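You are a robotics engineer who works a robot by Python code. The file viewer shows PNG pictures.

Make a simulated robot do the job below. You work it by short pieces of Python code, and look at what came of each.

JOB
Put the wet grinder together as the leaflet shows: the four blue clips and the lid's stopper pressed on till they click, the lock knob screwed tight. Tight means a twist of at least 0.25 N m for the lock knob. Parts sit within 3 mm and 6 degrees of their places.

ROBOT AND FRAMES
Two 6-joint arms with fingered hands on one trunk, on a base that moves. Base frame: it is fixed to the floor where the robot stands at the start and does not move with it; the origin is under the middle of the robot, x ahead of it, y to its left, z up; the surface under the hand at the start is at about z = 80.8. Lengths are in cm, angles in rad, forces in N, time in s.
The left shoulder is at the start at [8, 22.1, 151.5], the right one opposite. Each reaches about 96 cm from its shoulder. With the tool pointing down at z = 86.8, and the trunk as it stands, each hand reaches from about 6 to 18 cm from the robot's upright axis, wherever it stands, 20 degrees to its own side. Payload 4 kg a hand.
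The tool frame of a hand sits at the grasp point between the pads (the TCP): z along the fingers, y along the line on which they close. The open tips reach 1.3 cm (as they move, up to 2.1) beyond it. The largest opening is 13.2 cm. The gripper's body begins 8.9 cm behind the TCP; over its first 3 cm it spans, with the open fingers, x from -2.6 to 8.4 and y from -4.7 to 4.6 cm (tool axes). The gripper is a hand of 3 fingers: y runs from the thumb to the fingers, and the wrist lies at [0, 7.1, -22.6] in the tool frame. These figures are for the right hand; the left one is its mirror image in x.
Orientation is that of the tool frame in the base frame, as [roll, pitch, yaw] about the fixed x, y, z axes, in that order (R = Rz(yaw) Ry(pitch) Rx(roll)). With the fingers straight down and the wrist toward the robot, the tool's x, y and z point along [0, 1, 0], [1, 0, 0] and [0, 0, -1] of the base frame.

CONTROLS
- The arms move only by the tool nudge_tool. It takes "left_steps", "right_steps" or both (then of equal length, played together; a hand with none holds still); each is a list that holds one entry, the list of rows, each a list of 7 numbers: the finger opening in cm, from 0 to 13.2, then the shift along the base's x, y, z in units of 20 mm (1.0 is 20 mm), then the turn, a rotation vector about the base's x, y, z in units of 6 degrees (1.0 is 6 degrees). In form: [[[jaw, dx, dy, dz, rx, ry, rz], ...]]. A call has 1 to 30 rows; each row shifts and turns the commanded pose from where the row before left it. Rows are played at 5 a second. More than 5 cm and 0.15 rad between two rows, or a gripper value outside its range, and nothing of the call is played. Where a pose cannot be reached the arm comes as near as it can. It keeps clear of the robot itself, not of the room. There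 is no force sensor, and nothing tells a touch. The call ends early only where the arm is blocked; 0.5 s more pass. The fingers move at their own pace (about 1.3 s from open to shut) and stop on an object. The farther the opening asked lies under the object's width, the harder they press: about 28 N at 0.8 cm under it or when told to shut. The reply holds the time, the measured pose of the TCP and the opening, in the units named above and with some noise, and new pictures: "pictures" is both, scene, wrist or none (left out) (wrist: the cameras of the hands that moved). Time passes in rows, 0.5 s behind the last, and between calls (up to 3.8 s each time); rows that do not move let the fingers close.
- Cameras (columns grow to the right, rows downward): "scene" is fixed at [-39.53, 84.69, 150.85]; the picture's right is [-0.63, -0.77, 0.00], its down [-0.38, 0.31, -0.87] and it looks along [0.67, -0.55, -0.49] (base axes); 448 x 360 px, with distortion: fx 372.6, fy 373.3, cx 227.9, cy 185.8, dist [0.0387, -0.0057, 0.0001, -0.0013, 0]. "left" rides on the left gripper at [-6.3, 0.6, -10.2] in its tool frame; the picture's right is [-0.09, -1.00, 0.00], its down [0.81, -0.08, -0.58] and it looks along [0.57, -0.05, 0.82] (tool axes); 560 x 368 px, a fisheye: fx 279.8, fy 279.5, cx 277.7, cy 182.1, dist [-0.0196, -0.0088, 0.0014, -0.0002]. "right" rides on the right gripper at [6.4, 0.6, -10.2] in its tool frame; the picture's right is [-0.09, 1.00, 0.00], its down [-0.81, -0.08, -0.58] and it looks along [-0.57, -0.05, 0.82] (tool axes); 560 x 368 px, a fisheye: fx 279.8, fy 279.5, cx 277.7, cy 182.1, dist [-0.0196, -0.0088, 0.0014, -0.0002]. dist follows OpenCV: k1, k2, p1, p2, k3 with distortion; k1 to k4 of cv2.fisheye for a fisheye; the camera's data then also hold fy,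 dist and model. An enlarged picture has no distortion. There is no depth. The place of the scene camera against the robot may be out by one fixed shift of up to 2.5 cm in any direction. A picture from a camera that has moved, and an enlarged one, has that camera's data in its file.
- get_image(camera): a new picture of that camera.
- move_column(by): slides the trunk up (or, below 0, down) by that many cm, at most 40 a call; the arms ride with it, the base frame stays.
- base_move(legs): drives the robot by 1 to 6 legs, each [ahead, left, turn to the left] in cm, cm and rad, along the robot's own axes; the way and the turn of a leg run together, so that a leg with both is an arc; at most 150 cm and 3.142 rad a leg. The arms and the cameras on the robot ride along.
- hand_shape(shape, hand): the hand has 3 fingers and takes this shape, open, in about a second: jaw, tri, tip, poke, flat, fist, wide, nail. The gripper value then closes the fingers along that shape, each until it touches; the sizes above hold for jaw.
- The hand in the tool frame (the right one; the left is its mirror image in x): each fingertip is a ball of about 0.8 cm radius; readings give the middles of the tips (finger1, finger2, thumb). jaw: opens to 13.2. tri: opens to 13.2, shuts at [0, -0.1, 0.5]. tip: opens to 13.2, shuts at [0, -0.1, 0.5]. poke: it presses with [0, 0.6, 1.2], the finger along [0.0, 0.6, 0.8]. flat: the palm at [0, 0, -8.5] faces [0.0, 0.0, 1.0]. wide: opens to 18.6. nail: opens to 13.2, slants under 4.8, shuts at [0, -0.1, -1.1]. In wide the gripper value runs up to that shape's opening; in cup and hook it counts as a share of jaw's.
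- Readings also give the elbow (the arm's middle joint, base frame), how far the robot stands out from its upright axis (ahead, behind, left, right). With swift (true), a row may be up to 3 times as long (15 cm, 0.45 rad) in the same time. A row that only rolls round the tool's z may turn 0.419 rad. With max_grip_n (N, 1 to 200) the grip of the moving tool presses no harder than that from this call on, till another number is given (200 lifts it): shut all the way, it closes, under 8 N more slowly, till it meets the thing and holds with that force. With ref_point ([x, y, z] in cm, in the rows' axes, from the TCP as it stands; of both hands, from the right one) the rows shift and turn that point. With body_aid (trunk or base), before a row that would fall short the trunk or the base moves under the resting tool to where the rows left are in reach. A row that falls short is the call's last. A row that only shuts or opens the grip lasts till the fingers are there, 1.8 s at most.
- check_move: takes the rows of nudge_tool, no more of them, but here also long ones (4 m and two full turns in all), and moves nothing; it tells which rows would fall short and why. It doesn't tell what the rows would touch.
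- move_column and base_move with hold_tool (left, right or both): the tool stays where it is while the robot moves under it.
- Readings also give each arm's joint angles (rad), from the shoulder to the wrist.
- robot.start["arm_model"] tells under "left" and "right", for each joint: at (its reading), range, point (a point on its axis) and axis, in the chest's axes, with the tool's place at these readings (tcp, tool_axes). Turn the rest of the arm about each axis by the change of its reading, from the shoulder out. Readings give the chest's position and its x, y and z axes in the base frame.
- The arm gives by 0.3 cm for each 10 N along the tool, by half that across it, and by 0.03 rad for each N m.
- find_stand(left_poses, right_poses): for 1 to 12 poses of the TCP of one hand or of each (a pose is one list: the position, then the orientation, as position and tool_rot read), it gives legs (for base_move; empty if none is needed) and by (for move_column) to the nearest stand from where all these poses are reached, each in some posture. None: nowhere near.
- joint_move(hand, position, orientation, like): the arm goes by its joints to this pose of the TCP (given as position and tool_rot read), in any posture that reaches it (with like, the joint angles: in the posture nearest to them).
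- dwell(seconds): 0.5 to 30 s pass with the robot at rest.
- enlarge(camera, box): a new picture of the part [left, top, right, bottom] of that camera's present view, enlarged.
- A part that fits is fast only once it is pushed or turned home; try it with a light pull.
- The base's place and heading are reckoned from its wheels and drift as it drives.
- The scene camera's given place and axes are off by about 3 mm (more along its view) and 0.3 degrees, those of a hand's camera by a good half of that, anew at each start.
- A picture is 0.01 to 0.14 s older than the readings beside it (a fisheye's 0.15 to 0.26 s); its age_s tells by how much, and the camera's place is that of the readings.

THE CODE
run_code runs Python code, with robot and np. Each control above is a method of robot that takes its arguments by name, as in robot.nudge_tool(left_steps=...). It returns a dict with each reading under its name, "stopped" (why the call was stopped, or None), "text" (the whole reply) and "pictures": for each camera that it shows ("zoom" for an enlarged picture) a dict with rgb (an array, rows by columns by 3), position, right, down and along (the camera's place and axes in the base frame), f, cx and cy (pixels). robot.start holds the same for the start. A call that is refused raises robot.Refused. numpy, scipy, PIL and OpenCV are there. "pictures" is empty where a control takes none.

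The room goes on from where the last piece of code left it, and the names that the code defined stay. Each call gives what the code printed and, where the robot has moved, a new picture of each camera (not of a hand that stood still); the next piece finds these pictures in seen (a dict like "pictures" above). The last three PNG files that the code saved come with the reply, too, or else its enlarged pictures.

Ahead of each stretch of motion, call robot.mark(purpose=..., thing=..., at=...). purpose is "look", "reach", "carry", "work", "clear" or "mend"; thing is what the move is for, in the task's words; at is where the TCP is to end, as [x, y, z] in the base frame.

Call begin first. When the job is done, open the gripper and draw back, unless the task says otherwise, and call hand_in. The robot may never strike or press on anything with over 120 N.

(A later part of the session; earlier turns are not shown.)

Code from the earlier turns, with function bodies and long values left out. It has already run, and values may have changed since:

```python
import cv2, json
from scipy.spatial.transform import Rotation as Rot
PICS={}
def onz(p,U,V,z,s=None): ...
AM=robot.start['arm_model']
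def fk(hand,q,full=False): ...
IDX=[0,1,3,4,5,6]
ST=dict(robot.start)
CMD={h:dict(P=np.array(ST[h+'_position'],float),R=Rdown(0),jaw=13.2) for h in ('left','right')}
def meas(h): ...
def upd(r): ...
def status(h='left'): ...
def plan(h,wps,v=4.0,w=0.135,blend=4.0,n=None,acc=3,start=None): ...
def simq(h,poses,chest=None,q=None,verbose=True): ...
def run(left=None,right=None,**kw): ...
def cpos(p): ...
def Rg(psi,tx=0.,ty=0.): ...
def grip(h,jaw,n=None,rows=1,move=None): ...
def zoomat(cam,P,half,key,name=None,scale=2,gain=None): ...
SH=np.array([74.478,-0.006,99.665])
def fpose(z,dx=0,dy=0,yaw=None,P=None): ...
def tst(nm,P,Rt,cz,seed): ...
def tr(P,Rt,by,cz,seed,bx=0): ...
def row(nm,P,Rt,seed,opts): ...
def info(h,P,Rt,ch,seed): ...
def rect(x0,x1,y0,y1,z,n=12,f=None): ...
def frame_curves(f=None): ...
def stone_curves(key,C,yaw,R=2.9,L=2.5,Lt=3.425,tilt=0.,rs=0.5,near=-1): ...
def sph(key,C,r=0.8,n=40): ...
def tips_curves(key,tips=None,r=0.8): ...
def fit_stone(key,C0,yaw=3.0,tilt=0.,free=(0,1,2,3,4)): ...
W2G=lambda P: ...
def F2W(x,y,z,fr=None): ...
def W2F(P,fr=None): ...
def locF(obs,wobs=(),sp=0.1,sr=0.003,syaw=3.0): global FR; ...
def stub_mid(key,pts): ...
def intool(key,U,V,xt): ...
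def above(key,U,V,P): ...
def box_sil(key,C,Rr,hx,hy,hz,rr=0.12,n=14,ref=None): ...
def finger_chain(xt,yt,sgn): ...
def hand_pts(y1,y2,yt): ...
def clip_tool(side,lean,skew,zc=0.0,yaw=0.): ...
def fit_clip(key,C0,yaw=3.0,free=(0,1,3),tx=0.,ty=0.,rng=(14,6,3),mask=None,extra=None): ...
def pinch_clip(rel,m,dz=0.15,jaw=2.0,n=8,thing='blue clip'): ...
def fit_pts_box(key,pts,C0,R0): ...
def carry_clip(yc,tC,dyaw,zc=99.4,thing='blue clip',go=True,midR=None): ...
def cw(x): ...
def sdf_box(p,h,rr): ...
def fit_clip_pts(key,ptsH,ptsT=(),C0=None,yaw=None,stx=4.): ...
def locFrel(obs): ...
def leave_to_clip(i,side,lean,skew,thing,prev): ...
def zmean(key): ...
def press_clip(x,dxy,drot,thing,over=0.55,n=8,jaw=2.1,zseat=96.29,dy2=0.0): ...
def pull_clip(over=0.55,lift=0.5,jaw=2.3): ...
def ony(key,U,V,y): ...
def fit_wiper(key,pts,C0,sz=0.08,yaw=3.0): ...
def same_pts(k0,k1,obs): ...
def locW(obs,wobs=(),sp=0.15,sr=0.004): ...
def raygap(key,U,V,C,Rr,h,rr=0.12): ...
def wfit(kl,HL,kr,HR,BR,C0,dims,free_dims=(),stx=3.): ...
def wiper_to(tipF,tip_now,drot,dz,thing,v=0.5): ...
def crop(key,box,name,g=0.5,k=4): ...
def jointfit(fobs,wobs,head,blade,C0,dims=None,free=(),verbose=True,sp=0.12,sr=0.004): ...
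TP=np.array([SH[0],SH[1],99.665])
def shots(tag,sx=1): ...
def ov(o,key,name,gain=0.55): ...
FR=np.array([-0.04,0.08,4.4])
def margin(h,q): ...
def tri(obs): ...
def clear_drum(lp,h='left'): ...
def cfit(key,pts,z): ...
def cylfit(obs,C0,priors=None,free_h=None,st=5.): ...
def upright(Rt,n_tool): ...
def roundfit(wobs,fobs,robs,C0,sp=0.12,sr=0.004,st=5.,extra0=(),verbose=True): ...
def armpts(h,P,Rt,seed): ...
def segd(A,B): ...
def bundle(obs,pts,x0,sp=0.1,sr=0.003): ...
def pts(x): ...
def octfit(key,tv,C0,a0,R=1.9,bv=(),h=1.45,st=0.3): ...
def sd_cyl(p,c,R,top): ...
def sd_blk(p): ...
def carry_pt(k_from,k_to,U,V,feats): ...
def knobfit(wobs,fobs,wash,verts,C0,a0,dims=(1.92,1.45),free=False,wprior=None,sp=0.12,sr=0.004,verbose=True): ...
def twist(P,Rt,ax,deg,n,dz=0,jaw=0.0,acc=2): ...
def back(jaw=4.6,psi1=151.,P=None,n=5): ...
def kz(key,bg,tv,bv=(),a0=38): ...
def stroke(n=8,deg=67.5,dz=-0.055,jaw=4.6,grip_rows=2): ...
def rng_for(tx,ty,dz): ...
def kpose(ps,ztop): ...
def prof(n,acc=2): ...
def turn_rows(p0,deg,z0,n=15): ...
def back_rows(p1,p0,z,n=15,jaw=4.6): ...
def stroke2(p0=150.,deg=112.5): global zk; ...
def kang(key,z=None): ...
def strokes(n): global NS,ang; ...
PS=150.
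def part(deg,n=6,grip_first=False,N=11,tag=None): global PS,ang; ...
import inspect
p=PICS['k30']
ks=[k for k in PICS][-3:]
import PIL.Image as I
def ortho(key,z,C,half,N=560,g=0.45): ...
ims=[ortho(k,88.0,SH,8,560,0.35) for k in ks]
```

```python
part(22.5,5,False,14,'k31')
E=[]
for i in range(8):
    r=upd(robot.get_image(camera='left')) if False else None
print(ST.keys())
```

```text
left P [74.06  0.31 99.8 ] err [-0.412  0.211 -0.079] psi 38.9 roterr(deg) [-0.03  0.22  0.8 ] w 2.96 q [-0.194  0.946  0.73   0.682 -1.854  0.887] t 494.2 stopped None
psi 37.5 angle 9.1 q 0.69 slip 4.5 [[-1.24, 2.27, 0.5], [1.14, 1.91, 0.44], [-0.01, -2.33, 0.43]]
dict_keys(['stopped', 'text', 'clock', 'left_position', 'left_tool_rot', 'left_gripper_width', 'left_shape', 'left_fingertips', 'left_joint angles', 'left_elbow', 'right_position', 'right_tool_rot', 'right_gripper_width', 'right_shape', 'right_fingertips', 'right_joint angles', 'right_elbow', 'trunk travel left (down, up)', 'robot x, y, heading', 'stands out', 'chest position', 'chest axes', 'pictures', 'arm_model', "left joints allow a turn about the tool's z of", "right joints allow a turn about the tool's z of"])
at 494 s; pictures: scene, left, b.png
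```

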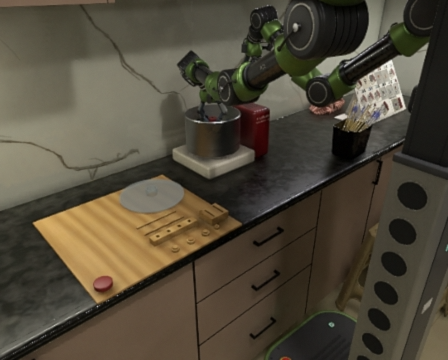

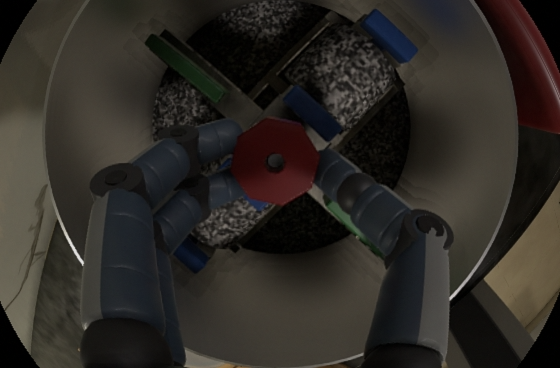

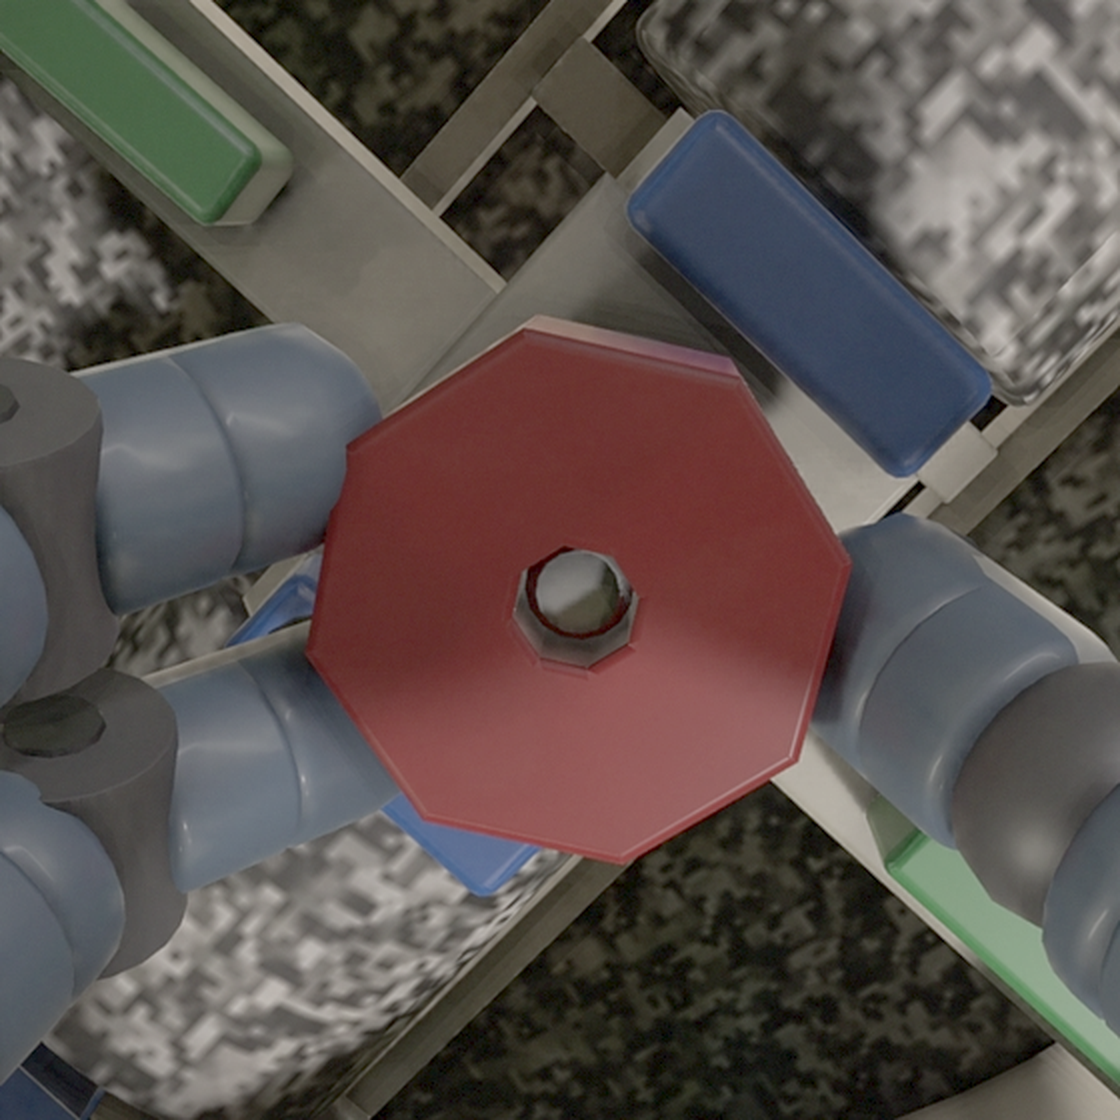

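```python
ims=[ortho(k,88.0,SH,8,560,0.35) for k in ['l_k15_1','k30','k31']]
I.fromarray(np.hstack(ims)).save('a.png')
r=robot.get_image(camera='left'); print([k for k in r.keys()]); print(r['text'])
```

```text
['stopped', 'text', 'taken', 'pictures']
taken
at 494 s; pictures: a.png
```

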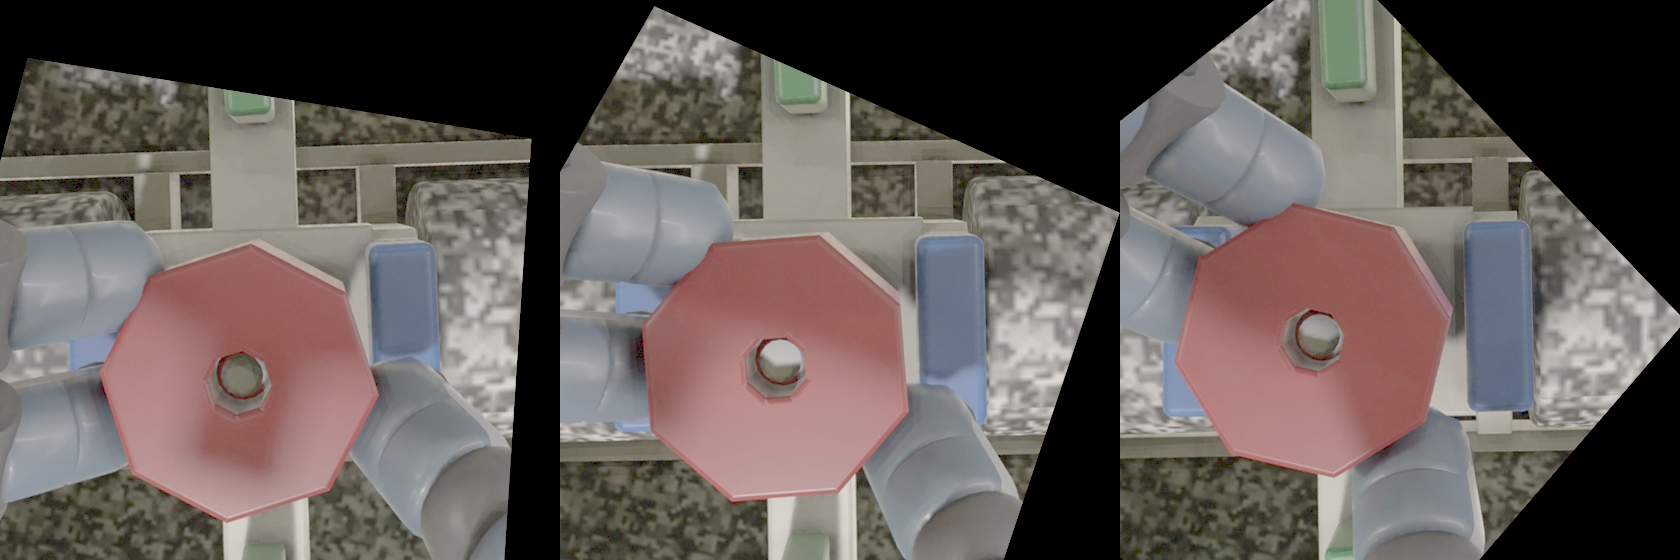

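```python
Pa,Ra=meas('left'); qa=np.array(ST['left_joint angles'])
pa=zoomat('left',[SH[0],SH[1],92],9,'ld_a','a.png',scale=1,gain=0.5)
robot.mark(purpose='clear',thing='lock knob',at=CMD['left']['P'].tolist())
grip('left',4.6,rows=2)
Pb,Rb=meas('left'); qb=np.array(ST['left_joint angles'])
print('springback',np.degrees(Rot.from_matrix(Rb@Ra.T).as_rotvec()),Pb-Pa,np.degrees(qb-qa))
pb=zoomat('left',[SH[0],SH[1],92],9,'ld_b','b.png',scale=1,gain=0.5)
zoomat('left',[SH[0],SH[1],100],3.6,'k32','c.png',scale=1,gain=0.55); print(kang('k32'))
```

```text
left P [74.38 -0.02 99.7 ] err [-0.092 -0.119 -0.179] psi 38.3 roterr(deg) [ 0.11 -0.15  0.18] w 4.64 q [-0.197  0.953  0.721  0.677 -1.852  0.874] t 495.7 stopped None
[[-1.22, 3.08, 0.45], [1.23, 3.24, 0.53], [-0.05, -3.21, 0.37]]
springback [ 0.14  -0.373 -0.621] [ 0.32 -0.33 -0.1 ] [-0.172  0.401  0.    -0.516 -0.286  0.115 -0.745]
(np.float64(10.464239819168757), np.float64(0.6998809713294316))
at 496 s; pictures: scene, left, a.png, b.png, c.png
```

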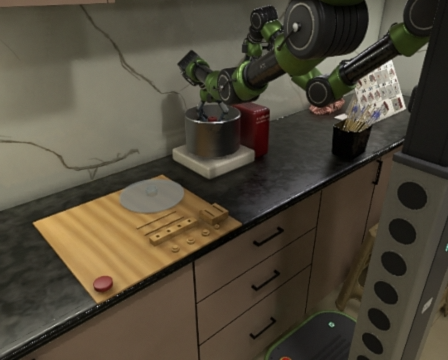

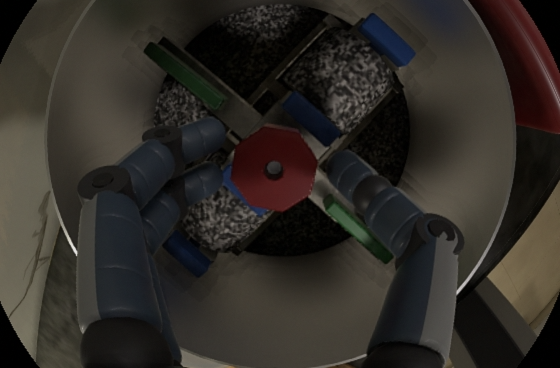

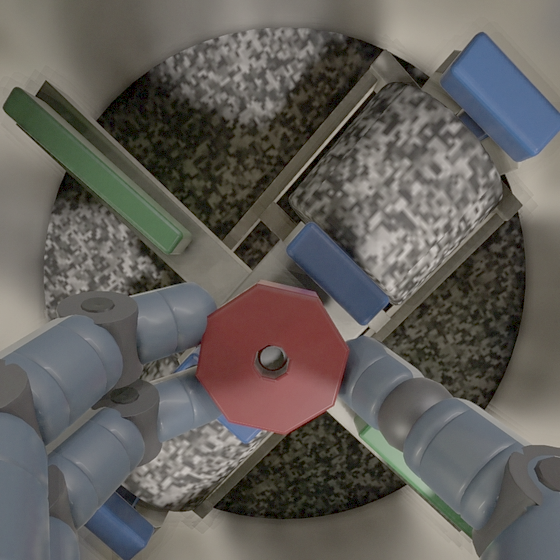

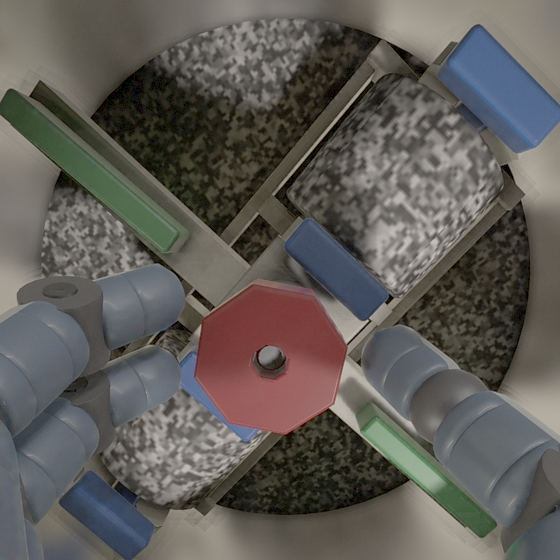

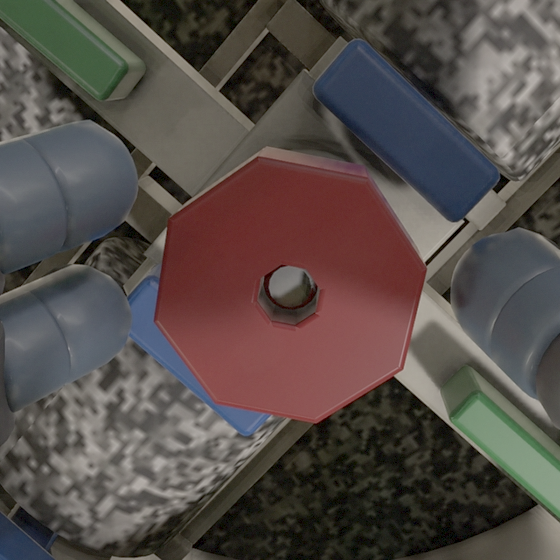

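```python
am=AM['left']; print({k:(np.array(v).round(2).tolist() if not isinstance(v,str) else v) for k,v in am.items()})
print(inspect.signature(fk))
def jac(h,q):
    p0,r0=fk(h,q)[:2]; J=[]
    for i in range(7):
        d=np.array(q,float); d[i]+=1e-4; p,r=fk(h,d)[:2]
        J.append(np.r_[(p-p0)/1e-4/100,Rot.from_matrix(r@r0.T).as_rotvec()/1e-4])
    return np.array(J).T
J=jac('left',qb); print(J.round(3)); print(IDX)
print('J6 axis in tool',Rb.T@J[3:,6],'lever',Rb.T@J[:3,6])
```

```text
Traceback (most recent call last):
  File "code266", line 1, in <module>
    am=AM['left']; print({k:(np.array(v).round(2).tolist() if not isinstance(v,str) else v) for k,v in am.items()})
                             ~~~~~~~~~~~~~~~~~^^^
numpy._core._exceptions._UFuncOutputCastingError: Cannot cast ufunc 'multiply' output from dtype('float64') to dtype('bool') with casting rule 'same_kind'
at 496 s; pictures: none, as the robot has not moved
```

```python
def jac(h,q):
    p0,r0=fk(h,q)[:2]; J=[]
    for i in range(7):
        d=np.array(q,float); d[i]+=1e-4; p,r=fk(h,d)[:2]
        J.append(np.r_[(p-p0)/1e-4/100,Rot.from_matrix(r@r0.T).as_rotvec()/1e-4])
    return np.array(J).T
J=jac('left',qb); print(J.round(3)); print(IDX)
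print('J6 axis in tool',Rb.T@J[3:,6],'lever',Rb.T@J[:3,6])
print(ST['text'])
```

```text
[[ 0.221  0.397  0.     0.216 -0.052  0.22  -0.052]
 [ 0.659 -0.081  0.    -0.044 -0.214 -0.047  0.069]
 [ 0.002  0.691  0.     0.363  0.086  0.02  -0.028]
 [-0.003 -0.196  0.    -0.196 -0.975 -0.218  0.31 ]
 [-0.002 -0.981 -0.    -0.981  0.195 -0.753  0.55 ]
 [ 1.    -0.003  0.    -0.003 -0.106  0.621  0.776]]
[0, 1, 3, 4, 5, 6]
J6 axis in tool [ 0.001  0.638 -0.77 ] lever [0.091 0.    0.   ]
clock: 495.7
left_position: [74.38, -0.02, 99.7]
left_tool_rot: [3.066, 0.314, 2.216]
left_gripper_width: 4.64
left_shape: jaw
left_fingertips: [[-1.22, 3.08, 0.45], [1.23, 3.24, 0.53], [-0.05, -3.21, 0.37]]
left_joint angles: [-0.197, 0.953, 0.0, 0.721, 0.677, -1.852, 0.874]
left_elbow: [40.13, 15.96, 122.12]
right_position: [71.09, -17.72, 113.19]
right_tool_rot: [3.138, 0.002, -1.776]
right_gripper_width: 13.11
right_shape: tip
right_fingertips: [[1.13, 7.36, 0.48], [-1.25, 7.37, 0.48], [-0.04, -7.5, 0.39]]
right_joint angles: [-0.105, 0.742, 0.0, 1.567, -0.197, -1.632, -2.911]
right_elbow: [36.11, -19.29, 115.89]
left joints allow a turn about the tool's z of: [4.014, -2.094]
trunk travel left (down, up): [-66.2, 17.8]
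robot x, y, heading: [-0.09, -0.07, 0.001]
stands out: [80.0, 29.0, 30.5, 30.0]
chest position: [0.52, -0.08, 140.97]
chest axes: [[1.0, 0.0, -0.004], [0.0, 1.0, 0.0002], [0.004, -0.0002, 1.0]]
at 496 s; pictures: none, as the robot has not moved
```

```python
ang=kang('k32')[0]; zk=100.10
robot.mark(purpose='reach',thing='lock knob',at=kpose(120,zk)[0].tolist())
lp=back_rows(PS,120,zk,n=12)
run(left=lp); PS=120.0
part(35,6,True,15,'k33')
```

```text
left P [74.42 -0.23 99.79] err [-0.121 -0.133 -0.059] psi 120.7 roterr(deg) [0.16 0.09 0.08] w 4.62 q [-0.356  0.703  1.185  0.197 -1.225  2.334] t 498.6 stopped None
left P [74.53 -0.13 99.85] err [ 0.054 -0.102  0.001] psi 86.6 roterr(deg) [-0.11 -0.28  0.95] w 2.98 q [-0.267  0.723  1.154  0.562 -1.454  1.707] t 501.5 stopped None
psi 85.0 angle 40.3 q 0.62 slip 19.8 [[-1.21, 2.04, 0.4], [1.19, 2.29, 0.54], [0.04, -2.35, 0.36]]
at 502 s; pictures: scene, left, b.png
```

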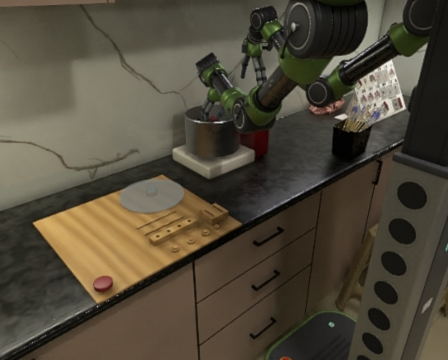

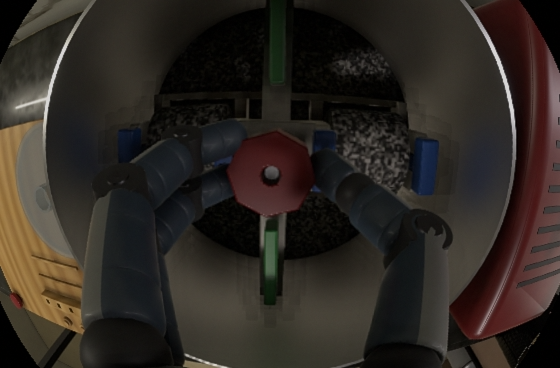

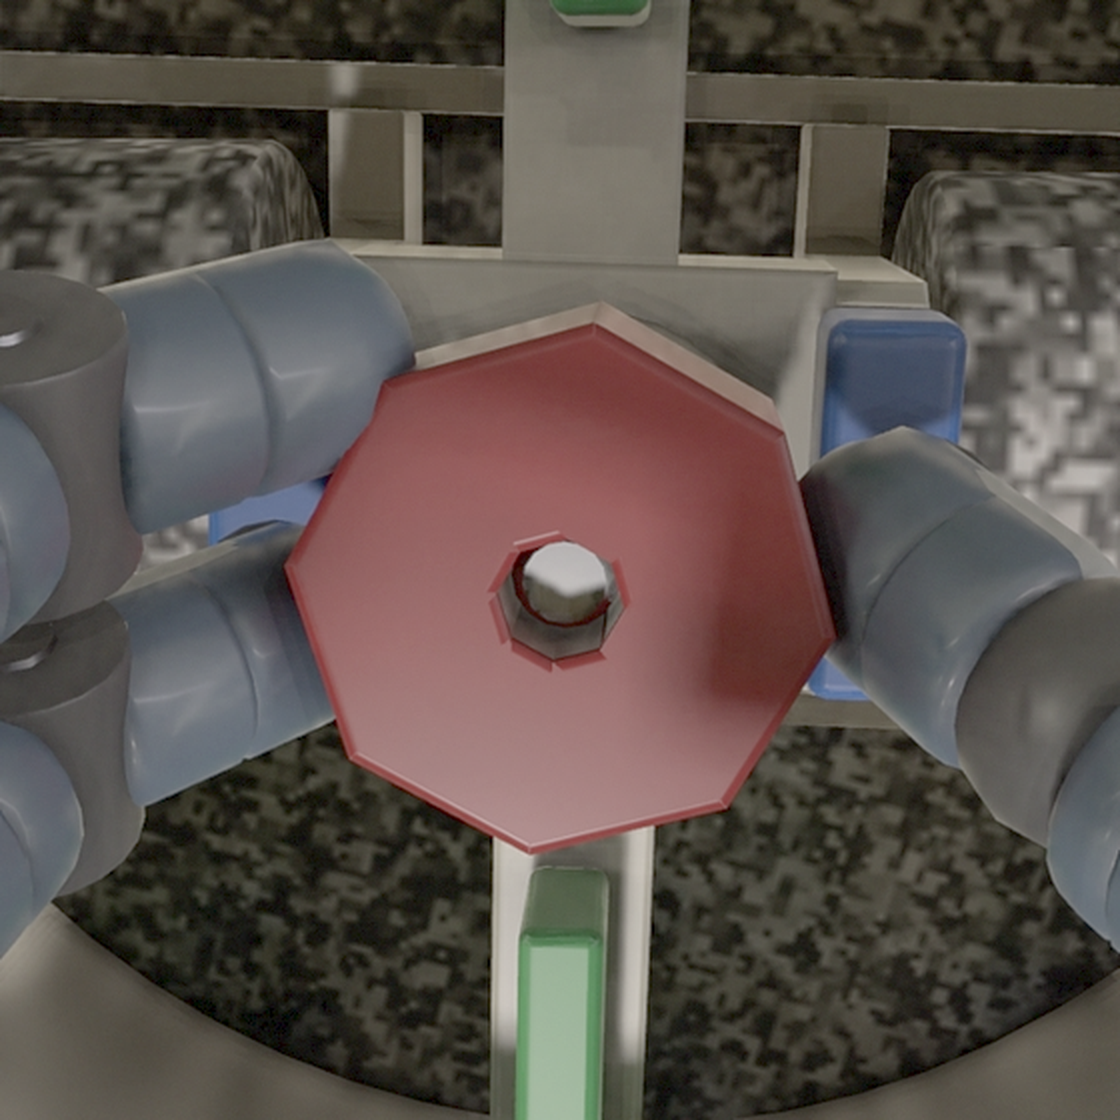

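```python
zoomat('left',[SH[0],SH[1],92],9,'ld_c',None,scale=1,gain=0.5)
ims=[ortho(k,88.0,SH,13,700,0.35) for k in ['ld_b','ld_c']]
I.fromarray(np.hstack(ims)).save('a.png')
p=PICS['k33']
a=onz(p,503,5,96,2); b=onz(p,503,255,96,2); c=onz(p,495,850,96,2); d=onz(p,492,1100,96,2)
print(np.degrees(np.arctan2(*(a-d)[[1,0]])))
a=onz(p,687,5,96,2); d=onz(p,648,1100,96,2)
print(np.degrees(np.arctan2(*(a-d)[[1,0]])))
print([k for k in PICS if 'leaf' in k.lower() or 'lf' in k.lower()], len(PICS), list(PICS)[:40])
```

```text
0.38458631548016176
0.5844635818375183
['leaf2'] 308 ['s_tips', 's_shaft', 'r_shaft0', 's_base', 'r_base0', 's_frame', 's_clips', 's_small', 's_drum', 's_lid', 's_cab', 's0', 's_floor', 'L1_coup', 'L1_small', 'R1_shaft', 'L1_shaft', 'L1_clips', 'L1_stones', 'L1_lid', 's_tipsL1', 'L2_coup', 'L2_small', 'R2_shaft', 'L2_shaft', 'L2_clips', 'L2_stones', 'L2_full', 'L3_coup', 'L4_coup', 's_x', 'L4_full', 'L5_coup', 'L6_coup', 'L7_coup', 'L8_coup', 'L9_coup', 'L10', 'R10', 'L10b']
at 502 s; pictures: a.png
```

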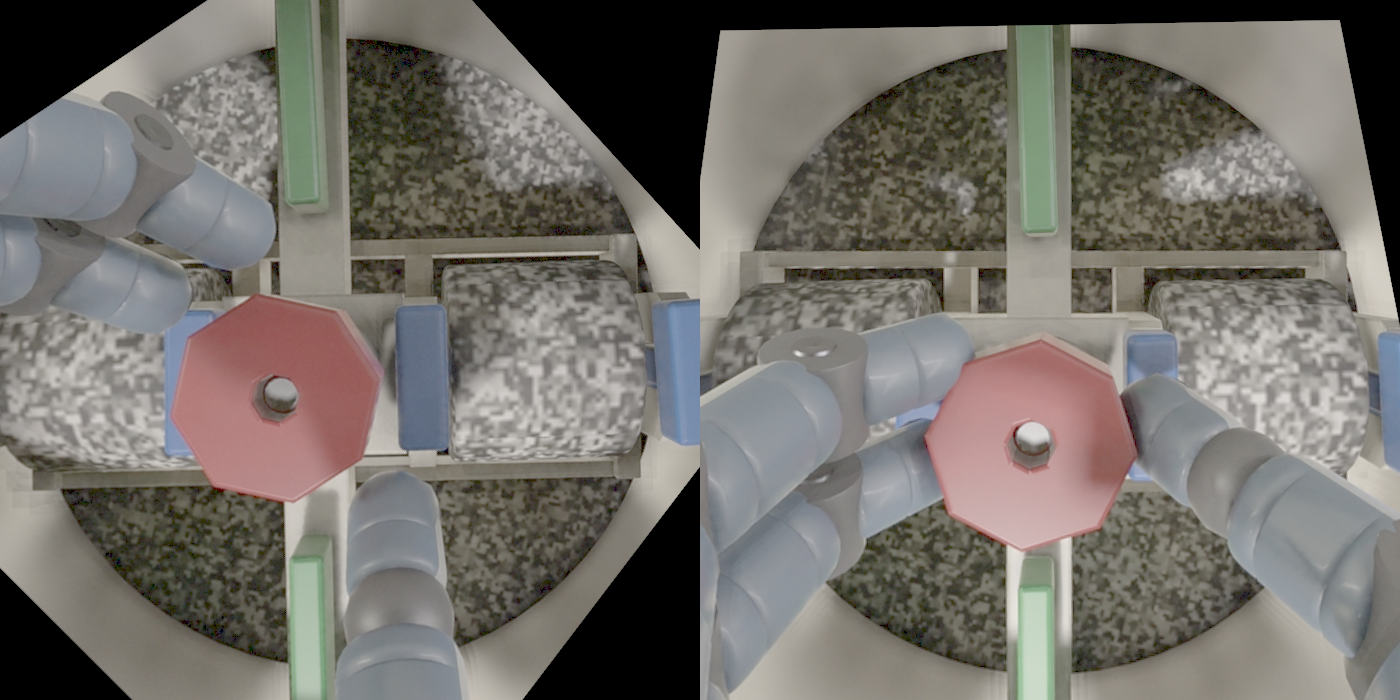

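```python
import os; print([f for f in os.listdir('.') if f.endswith('.png')])
I.fromarray(PICS['leaf2']['rgb']).resize((1100,int(1100*PICS['leaf2']['rgb'].shape[0]/PICS['leaf2']['rgb'].shape[1]))).save('a.png')
I.fromarray(PICS['L1_lid']['rgb']).resize((1100,int(1100*PICS['L1_lid']['rgb'].shape[0]/PICS['L1_lid']['rgb'].shape[1]))).save('b.png')
zoomat('scene',[65.2,34.2,83],15,'s_lid2','c.png',scale=2,gain=0.7)
print([k for k in PICS if 'lid' in k or 'stop' in k])
```

```text
['l_hA4w.png', 'r_cl1_a.png', 'k3.png', 'r_hA3o.png', 'r_cl4_a.png', 'k4.png', 'r.png', 'r_hA4w.png', 'r_hA3i.png', 'l_hA3.png', 'a.png', 'l_hA2.png', 'r_hA2.png', 'c2.png', 'c.png', 's.png', 'l_hA4.png', 'l.png', 'z.png', 'c1.png', 'c3.png', 'r_hA3.png', 'r_cl4_b.png', 'y.png', 'x.png', 'k2.png', 'b.png']
['s_lid', 'L1_lid', 's_lid2']
at 502 s; pictures: a.png, b.png, c.png
```

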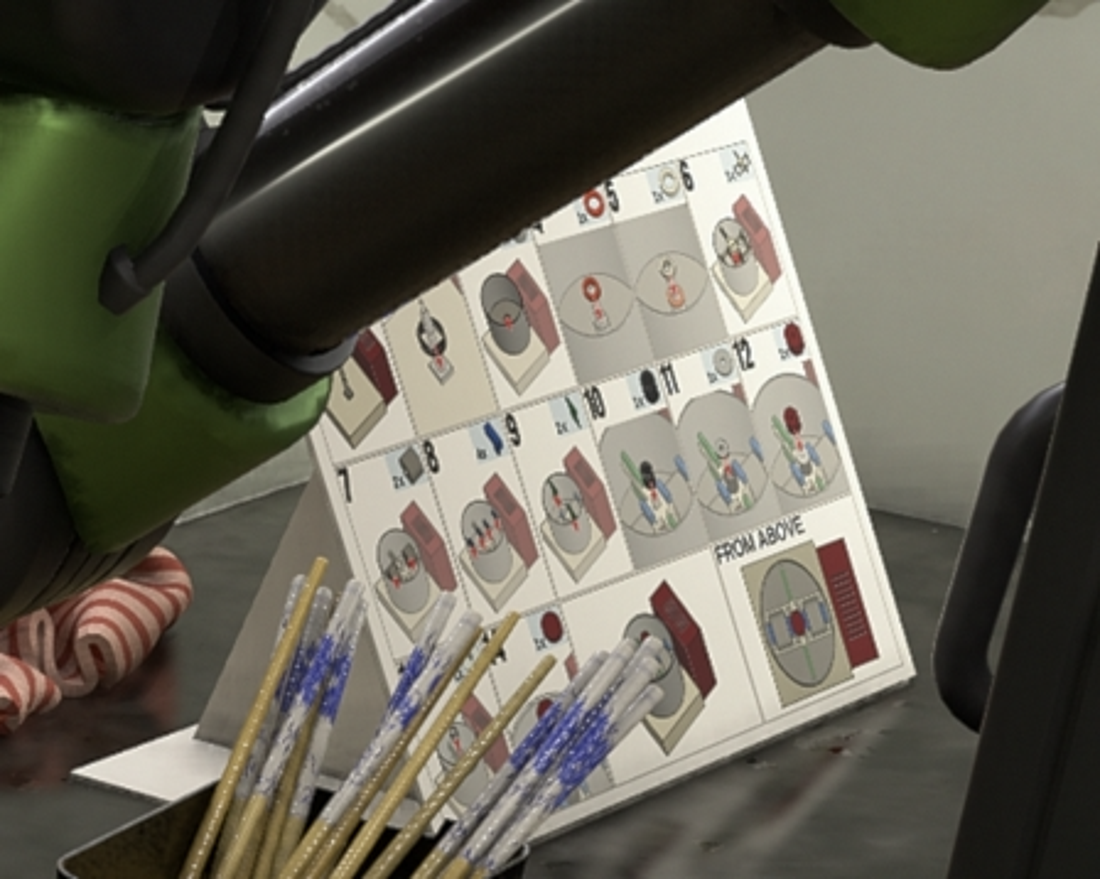

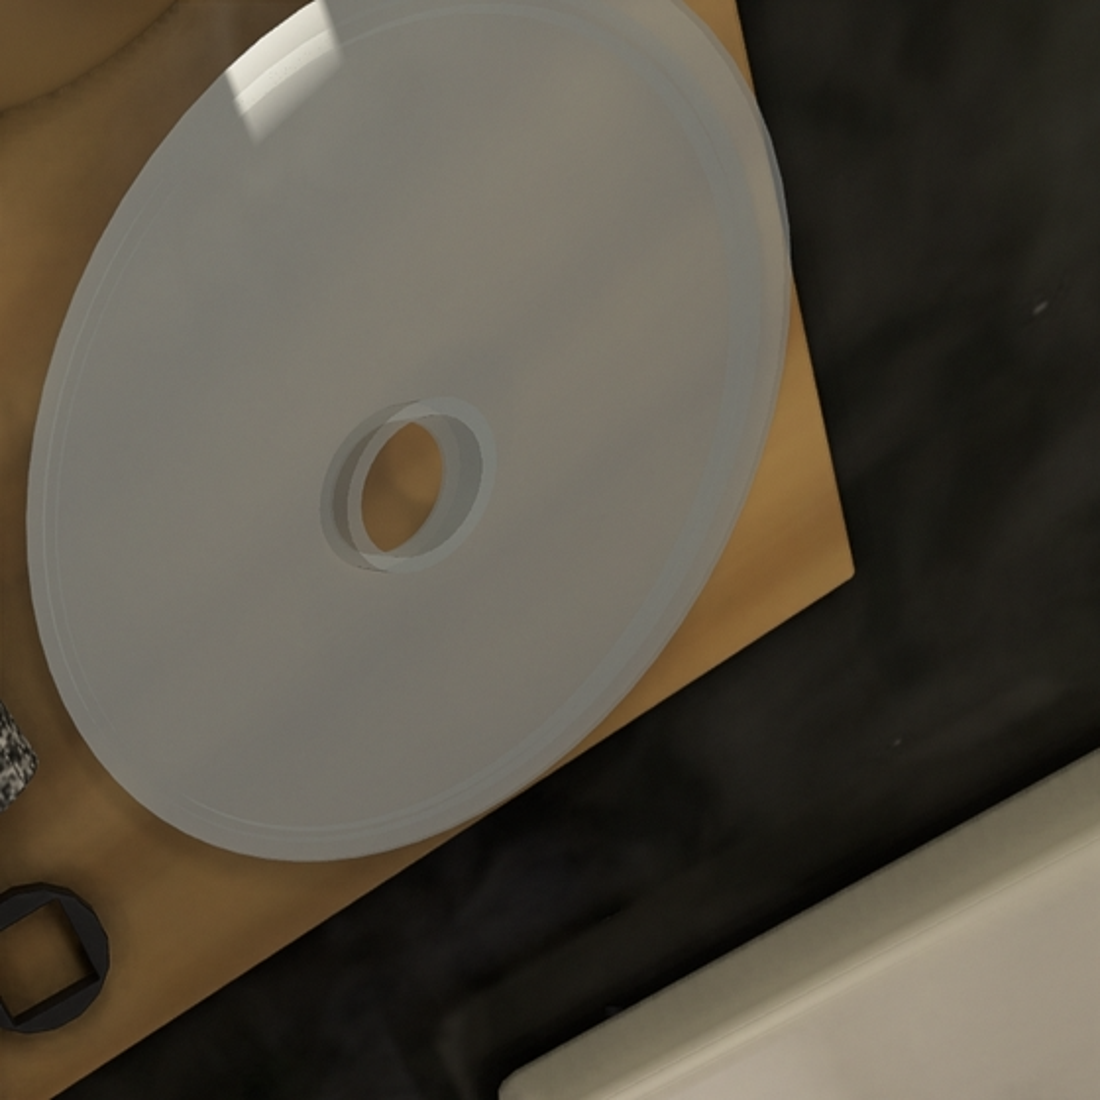

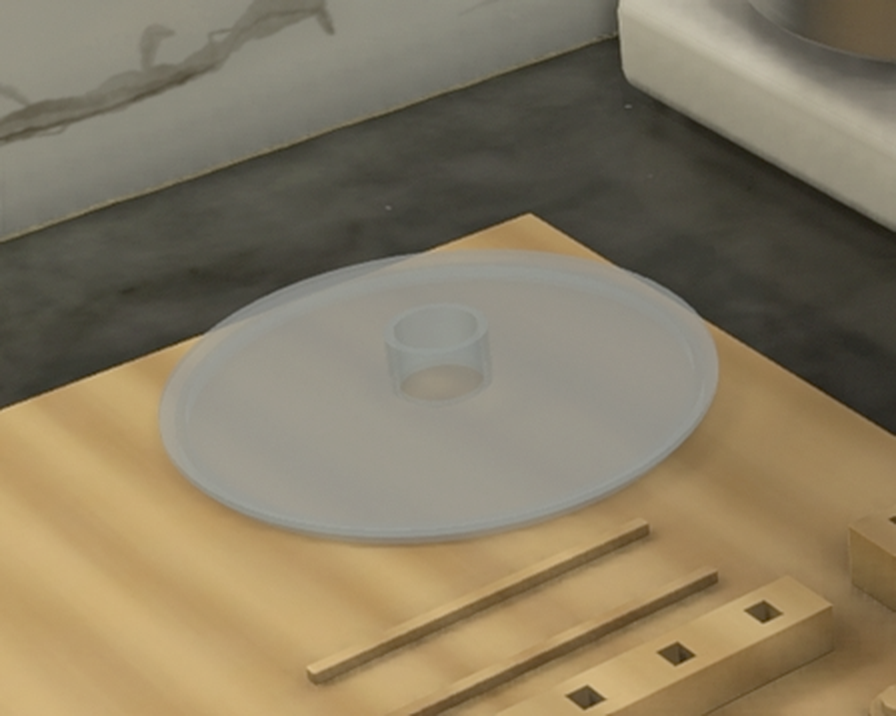

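```python
Pa,Ra=meas('left'); qa=np.array(ST['left_joint angles'])
LID=np.array([65.2,34.2])
c=CMD['left']; st0=dict(P=c['P'],R=c['R'],jaw=5.0)
R1=Rg(135)
wps=[(c['P']+[0,0,6.0],None,5.6),([70.5,17,108.0],Rg(112,-2,-8),6.5),([LID[0],LID[1],101],R1,7.0),([LID[0],LID[1],89.5],R1,7.0)]
lp=plan('left',wps,v=3.6,blend=5,start=st0)
simq('left',lp); print(len(lp)); print(np.array([p[0] for p in lp]).round(1)); print(np.array(AM['left']['range'])[IDX])
try: print(clear_drum(lp))
except Exception as e: print(e)
```

```text
left rows 18 max ik err 0.00 at 15 
 min [-0.256  0.474  1.146  0.571 -1.731  1.696] 
 max [ 0.325  0.763  1.532  0.621 -1.432  2.207] 
 end [ 0.324  0.474  1.28   0.621 -1.432  2.048]
18
[[ 74.5  -0.  101. ]
 [ 74.5  -0.  103.2]
 [ 74.2   1.1 105.6]
 [ 73.5   4.  106.4]
 [ 72.8   7.3 106.8]
 [ 72.   10.6 107.2]
 [ 71.2  13.9 107.5]
 [ 70.4  17.1 107.4]
 [ 69.5  20.2 106.6]
 [ 68.6  23.2 105.5]
 [ 67.6  26.3 104.2]
 [ 66.7  29.3 103. ]
 [ 65.9  31.9 101.5]
 [ 65.4  33.6  99.3]
 [ 65.2  34.2  96.3]
 [ 65.2  34.2  92.9]
 [ 65.2  34.2  90.6]
 [ 65.2  34.2  89.5]]
[[-1.867  1.867]
 [-1.152  2.164]
 [ 0.035  2.566]
 [-2.862  2.862]
 [-2.007  2.007]
 [-3.002  3.002]]
[4.3 5.3 5.5 3.9 3.4 5.1 4.2 4.5 6.1 8.2 9.  9.  9.  9.  9.  9.  9.  9. ]
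at 502 s; pictures: none, as the robot has not moved
```

```python
robot.mark(purpose='clear',thing='lock knob',at=CMD['left']['P'].tolist())
grip('left',5.0,rows=1)
Pb,Rb=meas('left'); qb=np.array(ST['left_joint angles'])
print('springback',np.degrees(Rot.from_matrix(Rb@Ra.T).as_rotvec()),Pb-Pa,np.degrees(qb-qa))
zoomat('left',[SH[0],SH[1],100],3.6,'k34','c.png',scale=1,gain=0.55); print(kang('k34'))
zoomat('right',[SH[0],SH[1],99],3.6,'k34r','b.png',scale=1.5,gain=0.55)
```

```text
left P [74.27 -0.22 99.75] err [-0.206 -0.192 -0.099] psi 85.9 roterr(deg) [ 0.07 -0.01  0.32] w 5.03 q [-0.265  0.723  1.152  0.567 -1.466  1.698] t 502.7 stopped None
[[-1.23, 3.28, 0.49], [1.19, 3.32, 0.56], [-0.01, -3.48, 0.39]]
springback [ 0.188  0.271 -0.634] [-0.26 -0.09 -0.1 ] [ 0.115  0.     0.    -0.115  0.286 -0.688 -0.516]
(np.float64(41.33166280988797), np.float64(0.590245646329789))
at 503 s; pictures: scene, left, c.png, b.png
```

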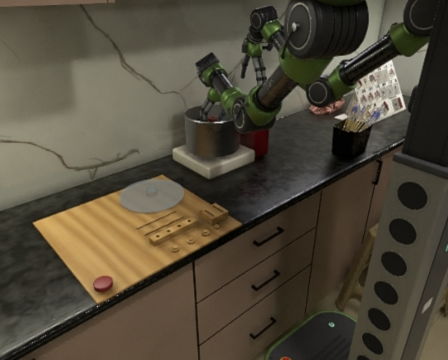

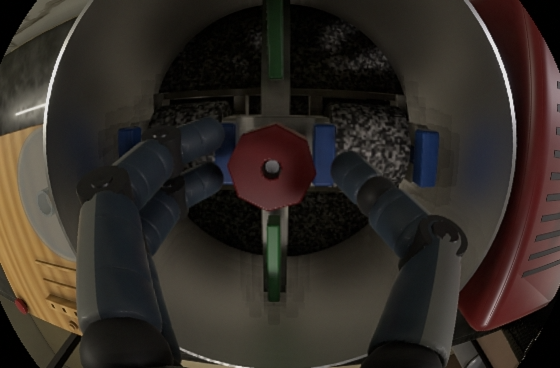

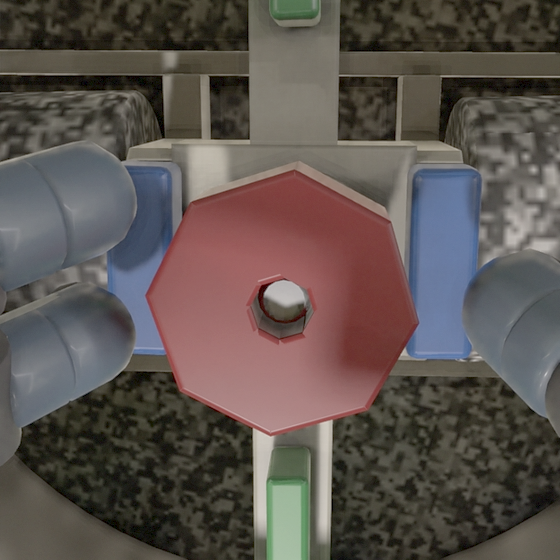

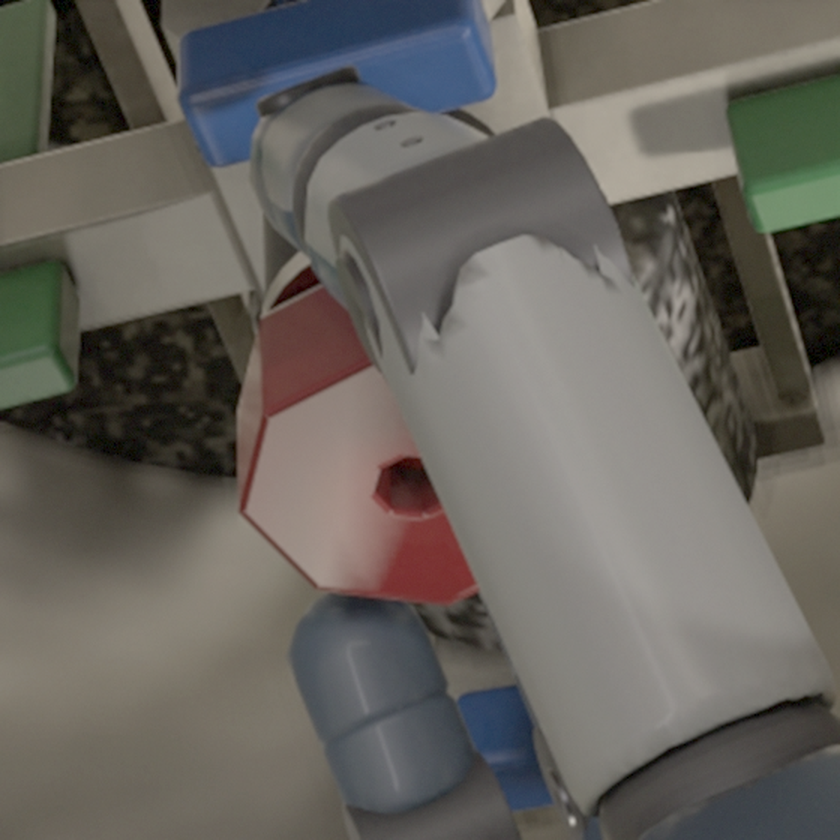

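```python
robot.mark(purpose='reach',thing='lid',at=[LID[0],LID[1],89.5])
lp=plan('left',wps,v=3.6,blend=5)
run(left=lp,max_grip_n=15)
zoomat('left',[LID[0],LID[1],84],4.5,'l_lid1','a.png',scale=2,gain=0.8)
zoomat('right',[SH[0],SH[1],99],3.6,'k35r','b.png',scale=2,gain=0.55)
zoomat('right',[SH[0],SH[1],99],14,'k35rw','c.png',scale=2,gain=0.55)
```

```text
left P [64.98 34.15 89.49] err [-0.22 -0.05 -0.01] psi 135.0 roterr(deg) [ 0.11 -0.06  0.01] w 6.92 q [ 0.318  0.461  1.318  0.614 -1.44   2.063] t 507.4 stopped None
at 507 s; pictures: scene, left, a.png, b.png, c.png
```

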